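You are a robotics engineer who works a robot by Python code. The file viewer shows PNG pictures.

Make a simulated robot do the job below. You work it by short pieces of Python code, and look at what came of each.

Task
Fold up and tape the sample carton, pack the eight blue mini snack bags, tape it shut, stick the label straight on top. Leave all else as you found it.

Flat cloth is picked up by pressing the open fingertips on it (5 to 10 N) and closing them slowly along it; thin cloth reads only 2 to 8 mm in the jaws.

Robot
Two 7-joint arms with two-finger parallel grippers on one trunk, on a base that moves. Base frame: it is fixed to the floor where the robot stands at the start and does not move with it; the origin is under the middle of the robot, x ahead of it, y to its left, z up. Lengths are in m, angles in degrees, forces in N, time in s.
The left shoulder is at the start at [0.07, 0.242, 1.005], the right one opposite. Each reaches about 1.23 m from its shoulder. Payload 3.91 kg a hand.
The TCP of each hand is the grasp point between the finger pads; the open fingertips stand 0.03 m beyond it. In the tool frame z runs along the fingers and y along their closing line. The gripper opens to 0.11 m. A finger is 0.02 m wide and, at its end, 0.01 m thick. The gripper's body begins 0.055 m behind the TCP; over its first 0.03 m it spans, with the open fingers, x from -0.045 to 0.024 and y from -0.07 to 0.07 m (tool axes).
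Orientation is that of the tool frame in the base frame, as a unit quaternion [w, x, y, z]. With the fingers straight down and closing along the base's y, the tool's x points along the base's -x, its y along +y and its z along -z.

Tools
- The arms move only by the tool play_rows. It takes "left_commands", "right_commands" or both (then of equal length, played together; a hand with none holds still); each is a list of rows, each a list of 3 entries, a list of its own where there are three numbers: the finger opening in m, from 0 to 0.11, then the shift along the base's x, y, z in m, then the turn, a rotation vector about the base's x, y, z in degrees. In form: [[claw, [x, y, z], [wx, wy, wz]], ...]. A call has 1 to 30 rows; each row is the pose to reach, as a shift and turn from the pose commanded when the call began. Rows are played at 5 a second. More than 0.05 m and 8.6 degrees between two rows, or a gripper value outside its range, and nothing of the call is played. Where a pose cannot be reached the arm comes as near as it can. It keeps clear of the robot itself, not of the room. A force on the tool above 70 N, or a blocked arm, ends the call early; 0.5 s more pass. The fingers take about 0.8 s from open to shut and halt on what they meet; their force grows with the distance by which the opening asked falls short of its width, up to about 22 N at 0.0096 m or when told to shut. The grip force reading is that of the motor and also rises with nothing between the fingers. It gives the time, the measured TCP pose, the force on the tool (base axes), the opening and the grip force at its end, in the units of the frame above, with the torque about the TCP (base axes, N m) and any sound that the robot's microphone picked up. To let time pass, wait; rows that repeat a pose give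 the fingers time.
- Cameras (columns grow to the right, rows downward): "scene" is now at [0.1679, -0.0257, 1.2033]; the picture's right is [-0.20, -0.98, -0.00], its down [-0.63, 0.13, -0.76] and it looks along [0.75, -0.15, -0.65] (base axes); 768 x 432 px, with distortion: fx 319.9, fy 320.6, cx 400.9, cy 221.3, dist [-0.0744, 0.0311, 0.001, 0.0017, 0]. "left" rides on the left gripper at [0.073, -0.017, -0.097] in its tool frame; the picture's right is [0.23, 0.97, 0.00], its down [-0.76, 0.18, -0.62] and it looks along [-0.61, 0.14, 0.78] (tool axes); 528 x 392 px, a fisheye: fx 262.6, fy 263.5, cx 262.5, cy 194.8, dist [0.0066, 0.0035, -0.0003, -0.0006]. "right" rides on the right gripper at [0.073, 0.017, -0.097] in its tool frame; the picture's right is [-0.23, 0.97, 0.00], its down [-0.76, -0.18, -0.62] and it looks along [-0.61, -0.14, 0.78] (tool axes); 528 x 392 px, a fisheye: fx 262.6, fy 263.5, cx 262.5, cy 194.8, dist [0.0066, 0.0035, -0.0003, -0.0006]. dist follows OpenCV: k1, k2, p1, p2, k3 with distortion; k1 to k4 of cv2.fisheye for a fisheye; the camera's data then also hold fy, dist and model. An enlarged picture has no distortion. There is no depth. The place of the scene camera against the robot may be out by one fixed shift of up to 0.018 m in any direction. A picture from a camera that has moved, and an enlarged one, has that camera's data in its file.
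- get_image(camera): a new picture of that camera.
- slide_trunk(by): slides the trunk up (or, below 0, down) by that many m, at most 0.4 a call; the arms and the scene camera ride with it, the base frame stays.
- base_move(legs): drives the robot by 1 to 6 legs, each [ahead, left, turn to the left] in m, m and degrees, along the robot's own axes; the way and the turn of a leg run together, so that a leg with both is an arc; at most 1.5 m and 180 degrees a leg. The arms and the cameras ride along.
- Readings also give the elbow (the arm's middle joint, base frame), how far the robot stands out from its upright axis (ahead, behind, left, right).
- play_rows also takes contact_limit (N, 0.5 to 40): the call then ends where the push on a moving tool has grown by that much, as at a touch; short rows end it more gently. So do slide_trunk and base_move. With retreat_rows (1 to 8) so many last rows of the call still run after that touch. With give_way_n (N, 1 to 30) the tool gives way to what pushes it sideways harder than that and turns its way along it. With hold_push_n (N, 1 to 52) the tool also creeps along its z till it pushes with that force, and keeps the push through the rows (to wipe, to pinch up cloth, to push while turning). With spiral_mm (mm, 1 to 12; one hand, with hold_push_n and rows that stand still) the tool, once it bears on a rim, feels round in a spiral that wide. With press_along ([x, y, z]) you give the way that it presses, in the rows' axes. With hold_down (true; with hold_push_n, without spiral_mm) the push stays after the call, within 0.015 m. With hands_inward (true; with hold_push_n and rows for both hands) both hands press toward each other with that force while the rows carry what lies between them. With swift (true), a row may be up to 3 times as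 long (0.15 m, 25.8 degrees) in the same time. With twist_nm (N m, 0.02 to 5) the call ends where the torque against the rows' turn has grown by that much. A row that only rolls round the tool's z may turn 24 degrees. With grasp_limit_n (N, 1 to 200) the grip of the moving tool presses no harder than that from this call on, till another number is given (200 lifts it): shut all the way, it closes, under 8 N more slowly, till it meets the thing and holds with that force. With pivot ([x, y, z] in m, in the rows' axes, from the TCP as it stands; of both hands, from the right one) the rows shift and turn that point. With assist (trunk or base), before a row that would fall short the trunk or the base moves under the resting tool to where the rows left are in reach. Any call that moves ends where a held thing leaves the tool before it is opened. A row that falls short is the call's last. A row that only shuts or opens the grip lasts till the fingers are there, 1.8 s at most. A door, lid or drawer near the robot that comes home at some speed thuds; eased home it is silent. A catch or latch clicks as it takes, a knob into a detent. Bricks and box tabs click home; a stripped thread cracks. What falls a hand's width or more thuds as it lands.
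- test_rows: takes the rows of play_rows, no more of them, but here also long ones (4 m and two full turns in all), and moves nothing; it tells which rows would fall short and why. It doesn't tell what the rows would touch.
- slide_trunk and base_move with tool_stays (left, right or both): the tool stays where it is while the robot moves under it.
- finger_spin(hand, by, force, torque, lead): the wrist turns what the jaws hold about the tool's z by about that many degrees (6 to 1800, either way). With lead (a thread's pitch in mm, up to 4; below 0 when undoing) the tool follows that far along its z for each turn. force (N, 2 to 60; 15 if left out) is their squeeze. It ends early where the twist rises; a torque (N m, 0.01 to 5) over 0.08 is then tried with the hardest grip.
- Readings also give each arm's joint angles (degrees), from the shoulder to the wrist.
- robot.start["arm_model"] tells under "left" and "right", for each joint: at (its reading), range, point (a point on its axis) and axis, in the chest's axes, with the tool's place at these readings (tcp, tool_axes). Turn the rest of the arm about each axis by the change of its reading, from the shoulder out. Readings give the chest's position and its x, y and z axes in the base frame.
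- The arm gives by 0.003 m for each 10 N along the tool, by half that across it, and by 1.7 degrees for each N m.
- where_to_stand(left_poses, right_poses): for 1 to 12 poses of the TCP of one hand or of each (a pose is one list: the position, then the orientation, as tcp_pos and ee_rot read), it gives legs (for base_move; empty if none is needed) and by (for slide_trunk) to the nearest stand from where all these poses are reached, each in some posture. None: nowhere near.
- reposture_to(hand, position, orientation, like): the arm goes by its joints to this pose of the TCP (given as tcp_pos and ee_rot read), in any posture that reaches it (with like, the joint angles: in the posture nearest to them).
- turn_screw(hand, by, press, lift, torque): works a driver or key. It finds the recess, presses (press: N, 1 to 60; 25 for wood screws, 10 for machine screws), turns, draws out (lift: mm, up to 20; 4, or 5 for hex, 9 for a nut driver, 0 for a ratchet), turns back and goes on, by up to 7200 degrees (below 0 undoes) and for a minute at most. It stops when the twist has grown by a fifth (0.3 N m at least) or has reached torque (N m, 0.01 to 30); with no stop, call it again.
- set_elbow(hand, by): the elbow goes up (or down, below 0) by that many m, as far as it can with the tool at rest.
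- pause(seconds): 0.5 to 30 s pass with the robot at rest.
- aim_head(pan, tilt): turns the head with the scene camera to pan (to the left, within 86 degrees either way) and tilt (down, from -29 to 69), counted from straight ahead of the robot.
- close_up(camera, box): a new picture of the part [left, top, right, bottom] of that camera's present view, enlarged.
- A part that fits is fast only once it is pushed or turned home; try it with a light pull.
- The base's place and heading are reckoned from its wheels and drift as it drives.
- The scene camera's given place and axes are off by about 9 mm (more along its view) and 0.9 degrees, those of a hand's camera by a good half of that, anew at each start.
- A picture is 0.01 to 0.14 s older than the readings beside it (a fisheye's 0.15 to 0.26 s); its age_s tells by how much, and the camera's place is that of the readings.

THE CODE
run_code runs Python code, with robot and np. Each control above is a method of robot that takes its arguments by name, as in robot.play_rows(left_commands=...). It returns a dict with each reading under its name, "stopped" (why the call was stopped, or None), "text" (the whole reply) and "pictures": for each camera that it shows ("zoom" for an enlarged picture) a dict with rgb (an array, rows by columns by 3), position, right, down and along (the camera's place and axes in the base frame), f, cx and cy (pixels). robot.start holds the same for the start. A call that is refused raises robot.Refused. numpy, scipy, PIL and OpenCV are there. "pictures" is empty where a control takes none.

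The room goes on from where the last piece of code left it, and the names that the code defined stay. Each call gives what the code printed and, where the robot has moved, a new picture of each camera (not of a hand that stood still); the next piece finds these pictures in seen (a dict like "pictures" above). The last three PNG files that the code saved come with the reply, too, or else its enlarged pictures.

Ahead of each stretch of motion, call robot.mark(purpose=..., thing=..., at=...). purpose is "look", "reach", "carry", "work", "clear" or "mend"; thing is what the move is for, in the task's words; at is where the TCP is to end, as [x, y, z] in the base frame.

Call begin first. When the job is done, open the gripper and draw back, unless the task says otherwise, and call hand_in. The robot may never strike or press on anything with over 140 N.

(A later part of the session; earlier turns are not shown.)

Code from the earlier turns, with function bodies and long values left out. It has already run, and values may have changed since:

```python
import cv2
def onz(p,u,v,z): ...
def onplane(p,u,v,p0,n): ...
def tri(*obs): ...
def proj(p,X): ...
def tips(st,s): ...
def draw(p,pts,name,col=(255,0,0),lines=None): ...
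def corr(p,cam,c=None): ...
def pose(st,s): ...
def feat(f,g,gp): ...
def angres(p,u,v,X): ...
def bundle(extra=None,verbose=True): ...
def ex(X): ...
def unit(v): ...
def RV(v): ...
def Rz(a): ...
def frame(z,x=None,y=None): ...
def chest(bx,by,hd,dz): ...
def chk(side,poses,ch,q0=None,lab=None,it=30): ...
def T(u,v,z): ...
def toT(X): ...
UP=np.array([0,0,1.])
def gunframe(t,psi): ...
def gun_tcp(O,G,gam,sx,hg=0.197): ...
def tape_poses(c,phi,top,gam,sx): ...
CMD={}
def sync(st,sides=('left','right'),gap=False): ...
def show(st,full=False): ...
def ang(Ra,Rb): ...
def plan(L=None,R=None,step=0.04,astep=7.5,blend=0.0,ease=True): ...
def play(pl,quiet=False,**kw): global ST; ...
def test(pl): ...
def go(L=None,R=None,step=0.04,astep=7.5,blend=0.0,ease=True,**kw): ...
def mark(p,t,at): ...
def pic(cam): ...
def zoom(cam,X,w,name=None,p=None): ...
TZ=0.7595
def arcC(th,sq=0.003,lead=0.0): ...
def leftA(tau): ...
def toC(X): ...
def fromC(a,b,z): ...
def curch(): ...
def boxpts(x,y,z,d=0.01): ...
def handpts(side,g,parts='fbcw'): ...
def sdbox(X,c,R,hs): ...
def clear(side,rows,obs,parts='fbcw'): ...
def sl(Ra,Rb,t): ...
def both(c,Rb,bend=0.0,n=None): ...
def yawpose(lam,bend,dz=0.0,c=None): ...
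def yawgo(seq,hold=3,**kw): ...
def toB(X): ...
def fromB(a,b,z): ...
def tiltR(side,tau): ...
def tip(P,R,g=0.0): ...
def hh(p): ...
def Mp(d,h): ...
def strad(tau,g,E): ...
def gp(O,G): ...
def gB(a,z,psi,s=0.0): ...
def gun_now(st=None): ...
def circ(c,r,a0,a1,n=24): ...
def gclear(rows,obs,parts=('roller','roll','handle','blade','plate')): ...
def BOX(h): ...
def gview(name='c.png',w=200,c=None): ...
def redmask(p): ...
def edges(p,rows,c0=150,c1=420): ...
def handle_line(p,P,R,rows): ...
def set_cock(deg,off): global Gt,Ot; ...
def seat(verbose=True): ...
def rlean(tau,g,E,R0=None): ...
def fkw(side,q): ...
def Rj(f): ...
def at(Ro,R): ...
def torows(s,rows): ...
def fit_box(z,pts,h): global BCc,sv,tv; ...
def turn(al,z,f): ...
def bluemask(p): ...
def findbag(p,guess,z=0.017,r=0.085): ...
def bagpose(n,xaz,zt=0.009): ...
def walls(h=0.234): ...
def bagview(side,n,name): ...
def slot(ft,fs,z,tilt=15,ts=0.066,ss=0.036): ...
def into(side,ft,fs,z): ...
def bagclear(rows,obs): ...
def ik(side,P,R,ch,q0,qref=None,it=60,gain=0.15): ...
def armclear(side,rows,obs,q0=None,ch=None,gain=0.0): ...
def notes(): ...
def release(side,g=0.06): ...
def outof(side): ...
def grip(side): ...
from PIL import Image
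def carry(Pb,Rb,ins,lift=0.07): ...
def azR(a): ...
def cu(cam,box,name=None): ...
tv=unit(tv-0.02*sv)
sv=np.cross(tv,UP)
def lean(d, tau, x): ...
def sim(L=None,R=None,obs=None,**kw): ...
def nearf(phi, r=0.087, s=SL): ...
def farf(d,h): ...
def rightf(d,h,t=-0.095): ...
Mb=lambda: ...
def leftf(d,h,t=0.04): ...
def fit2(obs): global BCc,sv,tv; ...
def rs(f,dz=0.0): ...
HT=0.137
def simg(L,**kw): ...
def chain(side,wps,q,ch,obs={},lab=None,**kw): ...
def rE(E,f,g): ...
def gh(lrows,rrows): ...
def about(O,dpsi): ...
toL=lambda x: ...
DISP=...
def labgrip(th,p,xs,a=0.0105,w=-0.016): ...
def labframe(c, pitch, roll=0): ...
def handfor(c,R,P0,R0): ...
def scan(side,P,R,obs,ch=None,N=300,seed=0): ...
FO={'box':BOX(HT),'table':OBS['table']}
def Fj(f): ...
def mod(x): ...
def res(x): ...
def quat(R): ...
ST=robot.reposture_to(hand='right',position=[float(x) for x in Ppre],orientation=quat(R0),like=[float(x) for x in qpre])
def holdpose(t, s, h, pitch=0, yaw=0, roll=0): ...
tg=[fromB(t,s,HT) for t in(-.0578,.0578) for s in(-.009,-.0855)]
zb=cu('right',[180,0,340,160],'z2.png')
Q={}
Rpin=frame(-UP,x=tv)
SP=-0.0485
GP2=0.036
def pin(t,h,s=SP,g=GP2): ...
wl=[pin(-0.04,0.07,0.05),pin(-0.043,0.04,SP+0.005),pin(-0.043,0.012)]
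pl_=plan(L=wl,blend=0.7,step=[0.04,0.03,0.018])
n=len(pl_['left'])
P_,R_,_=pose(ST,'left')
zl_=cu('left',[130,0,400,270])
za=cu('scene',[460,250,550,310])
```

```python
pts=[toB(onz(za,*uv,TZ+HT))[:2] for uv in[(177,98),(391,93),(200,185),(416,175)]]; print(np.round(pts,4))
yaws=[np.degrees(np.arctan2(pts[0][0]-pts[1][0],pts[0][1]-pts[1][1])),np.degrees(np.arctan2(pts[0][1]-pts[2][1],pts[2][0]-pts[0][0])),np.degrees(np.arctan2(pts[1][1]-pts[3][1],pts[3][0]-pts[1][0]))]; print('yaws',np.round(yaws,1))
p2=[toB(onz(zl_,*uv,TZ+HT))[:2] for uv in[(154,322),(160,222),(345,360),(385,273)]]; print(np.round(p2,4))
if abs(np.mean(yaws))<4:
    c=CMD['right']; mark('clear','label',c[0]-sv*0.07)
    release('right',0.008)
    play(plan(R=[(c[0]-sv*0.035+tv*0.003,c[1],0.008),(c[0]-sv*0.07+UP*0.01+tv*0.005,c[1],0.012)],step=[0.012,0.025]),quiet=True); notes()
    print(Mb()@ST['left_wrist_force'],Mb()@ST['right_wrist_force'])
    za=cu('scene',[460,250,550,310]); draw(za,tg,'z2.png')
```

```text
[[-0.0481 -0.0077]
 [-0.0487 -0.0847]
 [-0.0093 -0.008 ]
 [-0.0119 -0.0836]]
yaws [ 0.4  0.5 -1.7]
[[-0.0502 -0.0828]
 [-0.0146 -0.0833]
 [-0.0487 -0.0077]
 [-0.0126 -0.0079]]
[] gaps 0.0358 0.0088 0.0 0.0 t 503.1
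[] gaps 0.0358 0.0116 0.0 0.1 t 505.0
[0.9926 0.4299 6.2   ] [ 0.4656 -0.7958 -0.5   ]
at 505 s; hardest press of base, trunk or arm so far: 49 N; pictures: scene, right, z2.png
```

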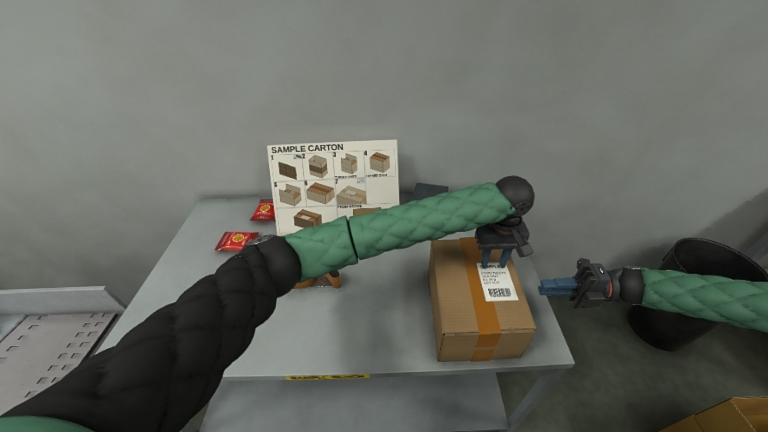

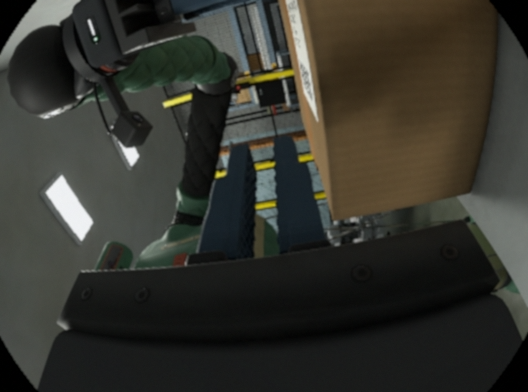

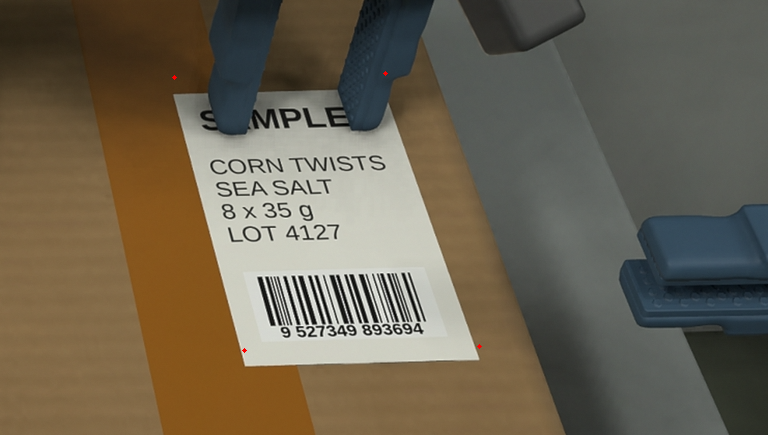

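```python
mark('work','label',pin(0.047,0)[0])
def press(n=12):
    play({'left':[list(CMD['left'])]*4},quiet=True,hold_push_n=n); notes(); CMD['left'][2]=GP2
    P_,R_,_=pose(ST,'left'); print(toB(P_+R_[:,2]*0.03)-[0,0,HT],Mb()@ST['left_wrist_force'])
press()
SP=-0.0465
for t0,t1 in((-0.043,0.007),(0.007,0.047)):
    play(plan(L=[pin(t0+0.004,0.016,SP),pin(t1-0.004,0.016,SP),pin(t1,0.006,SP)],step=0.02,blend=0.3),quiet=True)
    P_,R_,_=pose(ST,'left'); print('over',toB(P_+R_[:,2]*0.03)-[0,0,HT],Mb()@ST['left_wrist_force'])
    press()
    if ST['stopped']: break
za=cu('scene',[460,250,550,310]); draw(za,tg,'z2.png')
```

```text
[] gaps 0.0358 0.0116 0.1 0.1 t 506.0
[-0.041  -0.0482 -0.0013] [ 2.1647 -0.3923 11.1   ]
over [ 0.0042 -0.0458  0.0009] [0.0713 0.3936 0.3   ]
[] gaps 0.0358 0.0116 0.0 0.0 t 508.3
[ 0.0049 -0.0478 -0.0013] [ 0.4907  2.1469 14.    ]
over [ 0.0468 -0.0452  0.0007] [0.3216 0.6531 0.8   ]
[] gaps 0.0356 0.0116 0.0 0.0 t 510.7
[ 0.0467 -0.0453 -0.0018] [ 1.3406  1.7897 13.9   ]
at 511 s; hardest press of base, trunk or arm so far: 49 N; pictures: scene, left, z2.png
```

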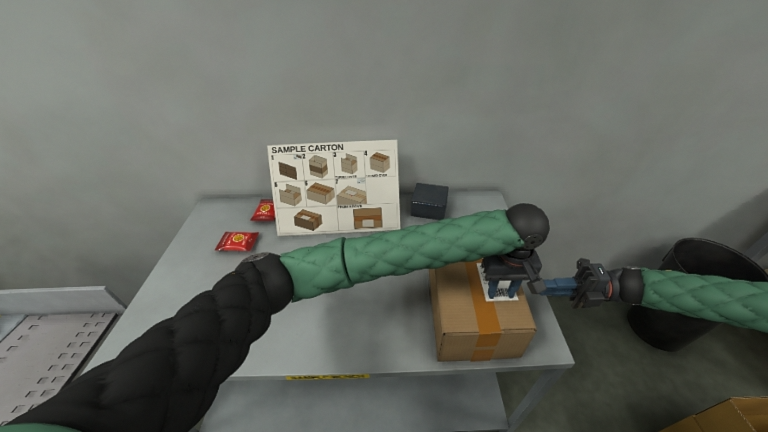

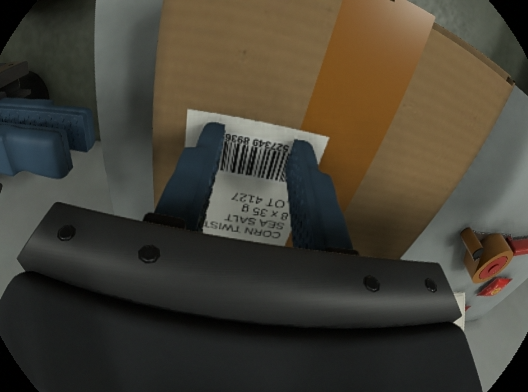

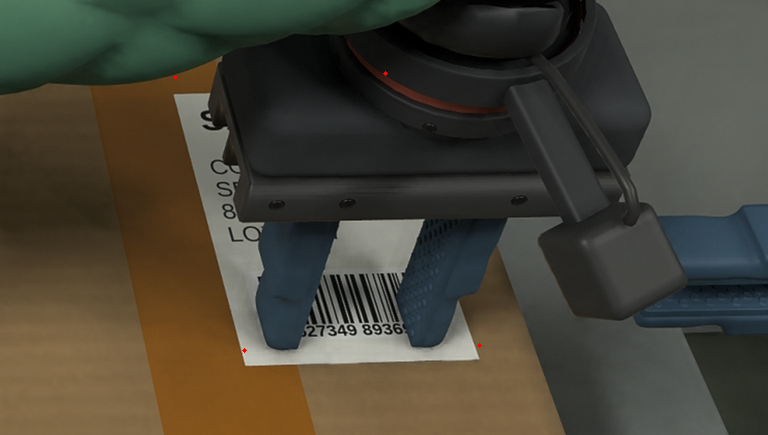

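```python
cl,cr=CMD['left'],CMD['right']
wl=[(cl[0]+UP*0.05,cl[1],GP2),(cl[0]+UP*0.13+sv*0.08,cl[1],0.06),(fromB(0.03,0.33,0.31),cl[1],0.08)]
Pr=fromB(-0.14,-0.26,0.24)
wr=[(cr[0]-sv*0.03+UP*0.012,cr[1],0.03),(cr[0]+(Pr-cr[0])*0.5-sv*0.015,cr[1],0.055),(Pr,cr[1],0.08)]
pl_=plan(L=wl,R=wr,blend=0.7); print(len(pl_['left']))
clear('right',pl_['right'],{'box':BOX(HT),**DISP}); armclear('right',pl_['right'],FO); hh(pl_); test(pl_)
mark('clear','carton',wl[-1][0])
play(pl_); notes()
zs=cu('scene',[420,225,550,370],'z1.png')
pR=pic('right'); uv=proj(pR,fromB(-0.143,0,0.07)); print(uv)
b=np.clip([uv[0]-70,uv[1]-70],0,[528-140,392-140]).astype(int).tolist(); zr=cu('right',[b[0],b[1],b[0]+140,b[1]+140],'z2.png')
```

```text
13
right {'box': (0.043, 0), 'disp': (0.3585, 12), 'bar': (0.3636, 12)}
right forearm {'box': 0.216, 'table': 0.174} q end [ 60.  68. -84.  77.  -1.  77. -24.] elbow [ 0.15 -0.74  1.2 ] margin [110.  68.  59.  41. 162.  38. 132.] err 0.000
hand-hand 0.052 0
13 rows; every row is in reach
L P [0.5786 0.0515 1.0671] T [0.1364 0.5557 1.0671] z [-0. -0. -1.] x [-0.98  0.18  0.  ] gap 0.0804 gf 0.1 F [1.1, -0.8, -0.2] M [0.02, 0.01, 0.01] q [71, 42, -76, 124, 79, -98, 75] el [0.49 0.54 1.19]
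R P [ 0.6388 -0.5568  1.0001] T [ 0.291  -0.0357  1.0001] z [0.18 0.98 0.01] x [ 0.98 -0.18 -0.  ] gap 0.0804 gf 0.1 F [0.4, -0.5, 0.9] M [0.0, 0.0, 0.0] q [61, 69, -85, 79, 0, 77, -25] el [ 0.14 -0.74  1.21]
t 514.8 stopped None base [-0.044, 0.0249, -6.2] chest [-0.0349, 0.0182, 1.3199]
  > left joints allow a turn about the tool's z of: [240.0, -100.0]
  > right joints allow a turn about the tool's z of: [210.0, -160.0]
  > hardest press of base, trunk or arm so far: 49 N
  > stops so far: 2, the hardest at 76 N
[] gaps 0.0804 0.0804 0.1 0.1 t 514.8
[387.3217  50.8182]
at 515 s; hardest press of base, trunk or arm so far: 49 N; pictures: scene, right, left, z1.png, z2.png
```

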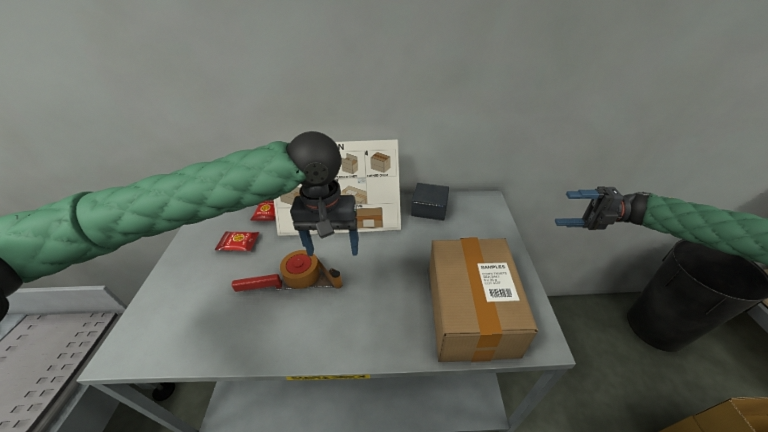

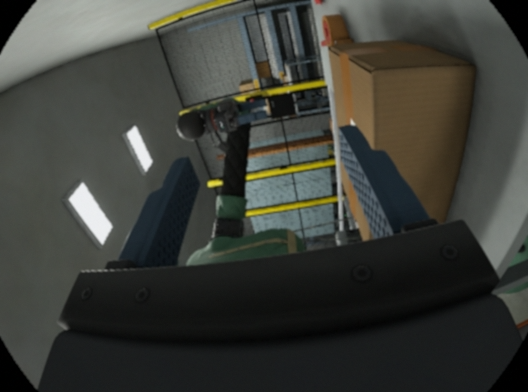

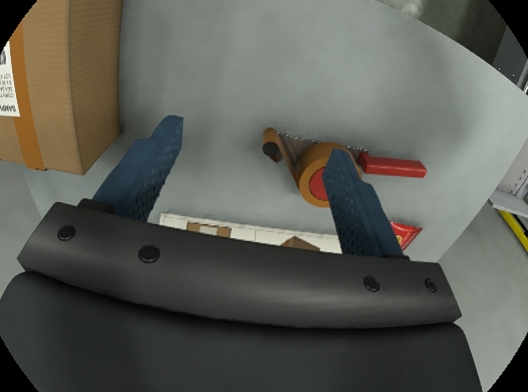

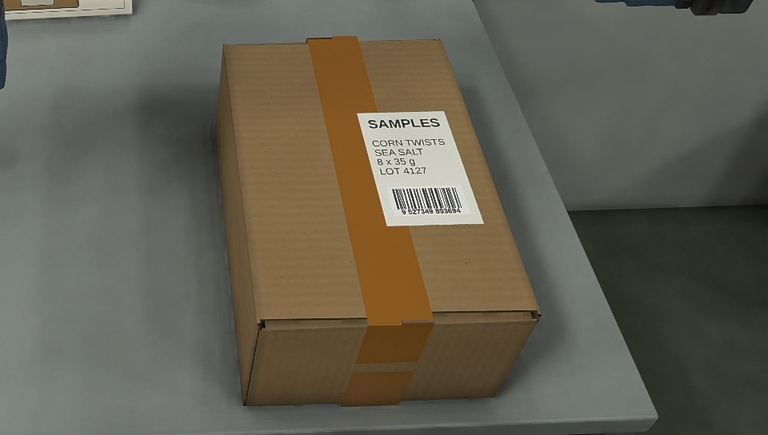

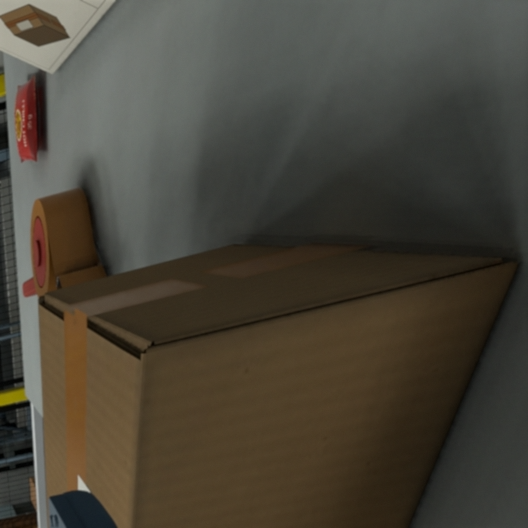

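```python
Lc=np.array([toB(onz(zs,*uv,TZ+HT))[:2] for uv in[(357,113),(444,111),(483,223),(387,226)]]); print(np.round(Lc,4))
ax=(Lc[0]+Lc[1]-Lc[2]-Lc[3]); Tp=np.array([toB(onz(zs,*uv,TZ+HT))[:2] for uv in[(223,45),(258,319),(440,40),(535,311)]]); ex=Tp[0]-Tp[1]+Tp[2]-Tp[3]
print('label vs carton edges, deg',np.degrees(np.arctan2(ax[1],-ax[0])-np.arctan2(ex[1],-ex[0])))
print('near tail end z',toB(onplane(zs,388,363,fromB(.143,0,0),tv)),'far tail end z',toB(onplane(zr,182,285,fromB(-.143,0,0),tv)))
p0=corr(robot.start['pictures']['scene'],'scene'); p1=pic('scene')
def ortho(p,h=0.02):
    us=np.linspace(0.72,-0.02,370); vs=np.linspace(1.25,-0.03,640)
    uv=np.array([[proj(p,T(u,v,TZ+h)) for v in vs[::8]] for u in us[::5]]).astype(np.float32)
    uv=cv2.resize(uv,(640,370),interpolation=cv2.INTER_LINEAR); return cv2.remap(p['rgb'],uv[...,0],uv[...,1],cv2.INTER_LINEAR)
Image.fromarray(np.vstack([ortho(p0),ortho(p1)])).save('cmp.png')
```

```text
[[-0.0501 -0.007 ]
 [-0.0507 -0.083 ]
 [ 0.0626 -0.0834]
 [ 0.0637 -0.0079]]
label vs carton edges, deg 0.6469710368123402
near tail end z [ 0.143  -0.0027  0.0737] far tail end z [-0.143   0.0097  0.073 ]
at 515 s; hardest press of base, trunk or arm so far: 49 N; pictures: cmp.png
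```

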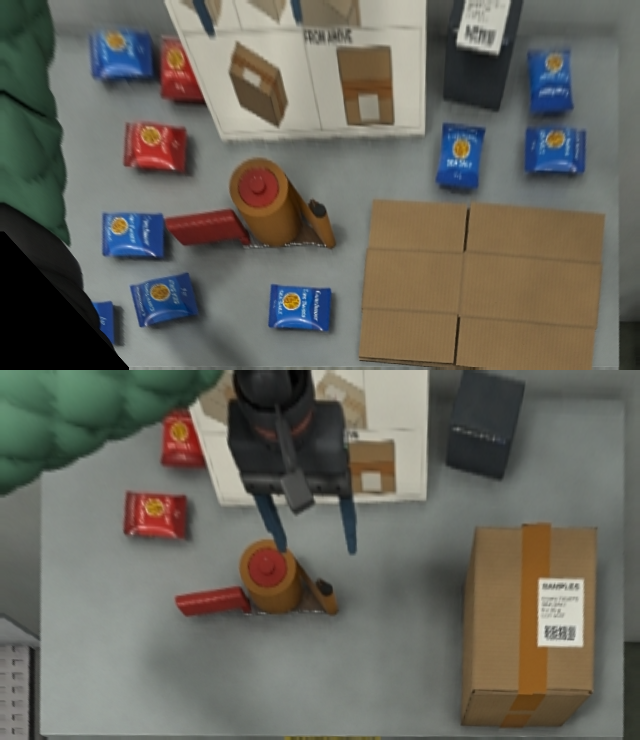

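Request:
hand_in()

```text
Handed in.
```

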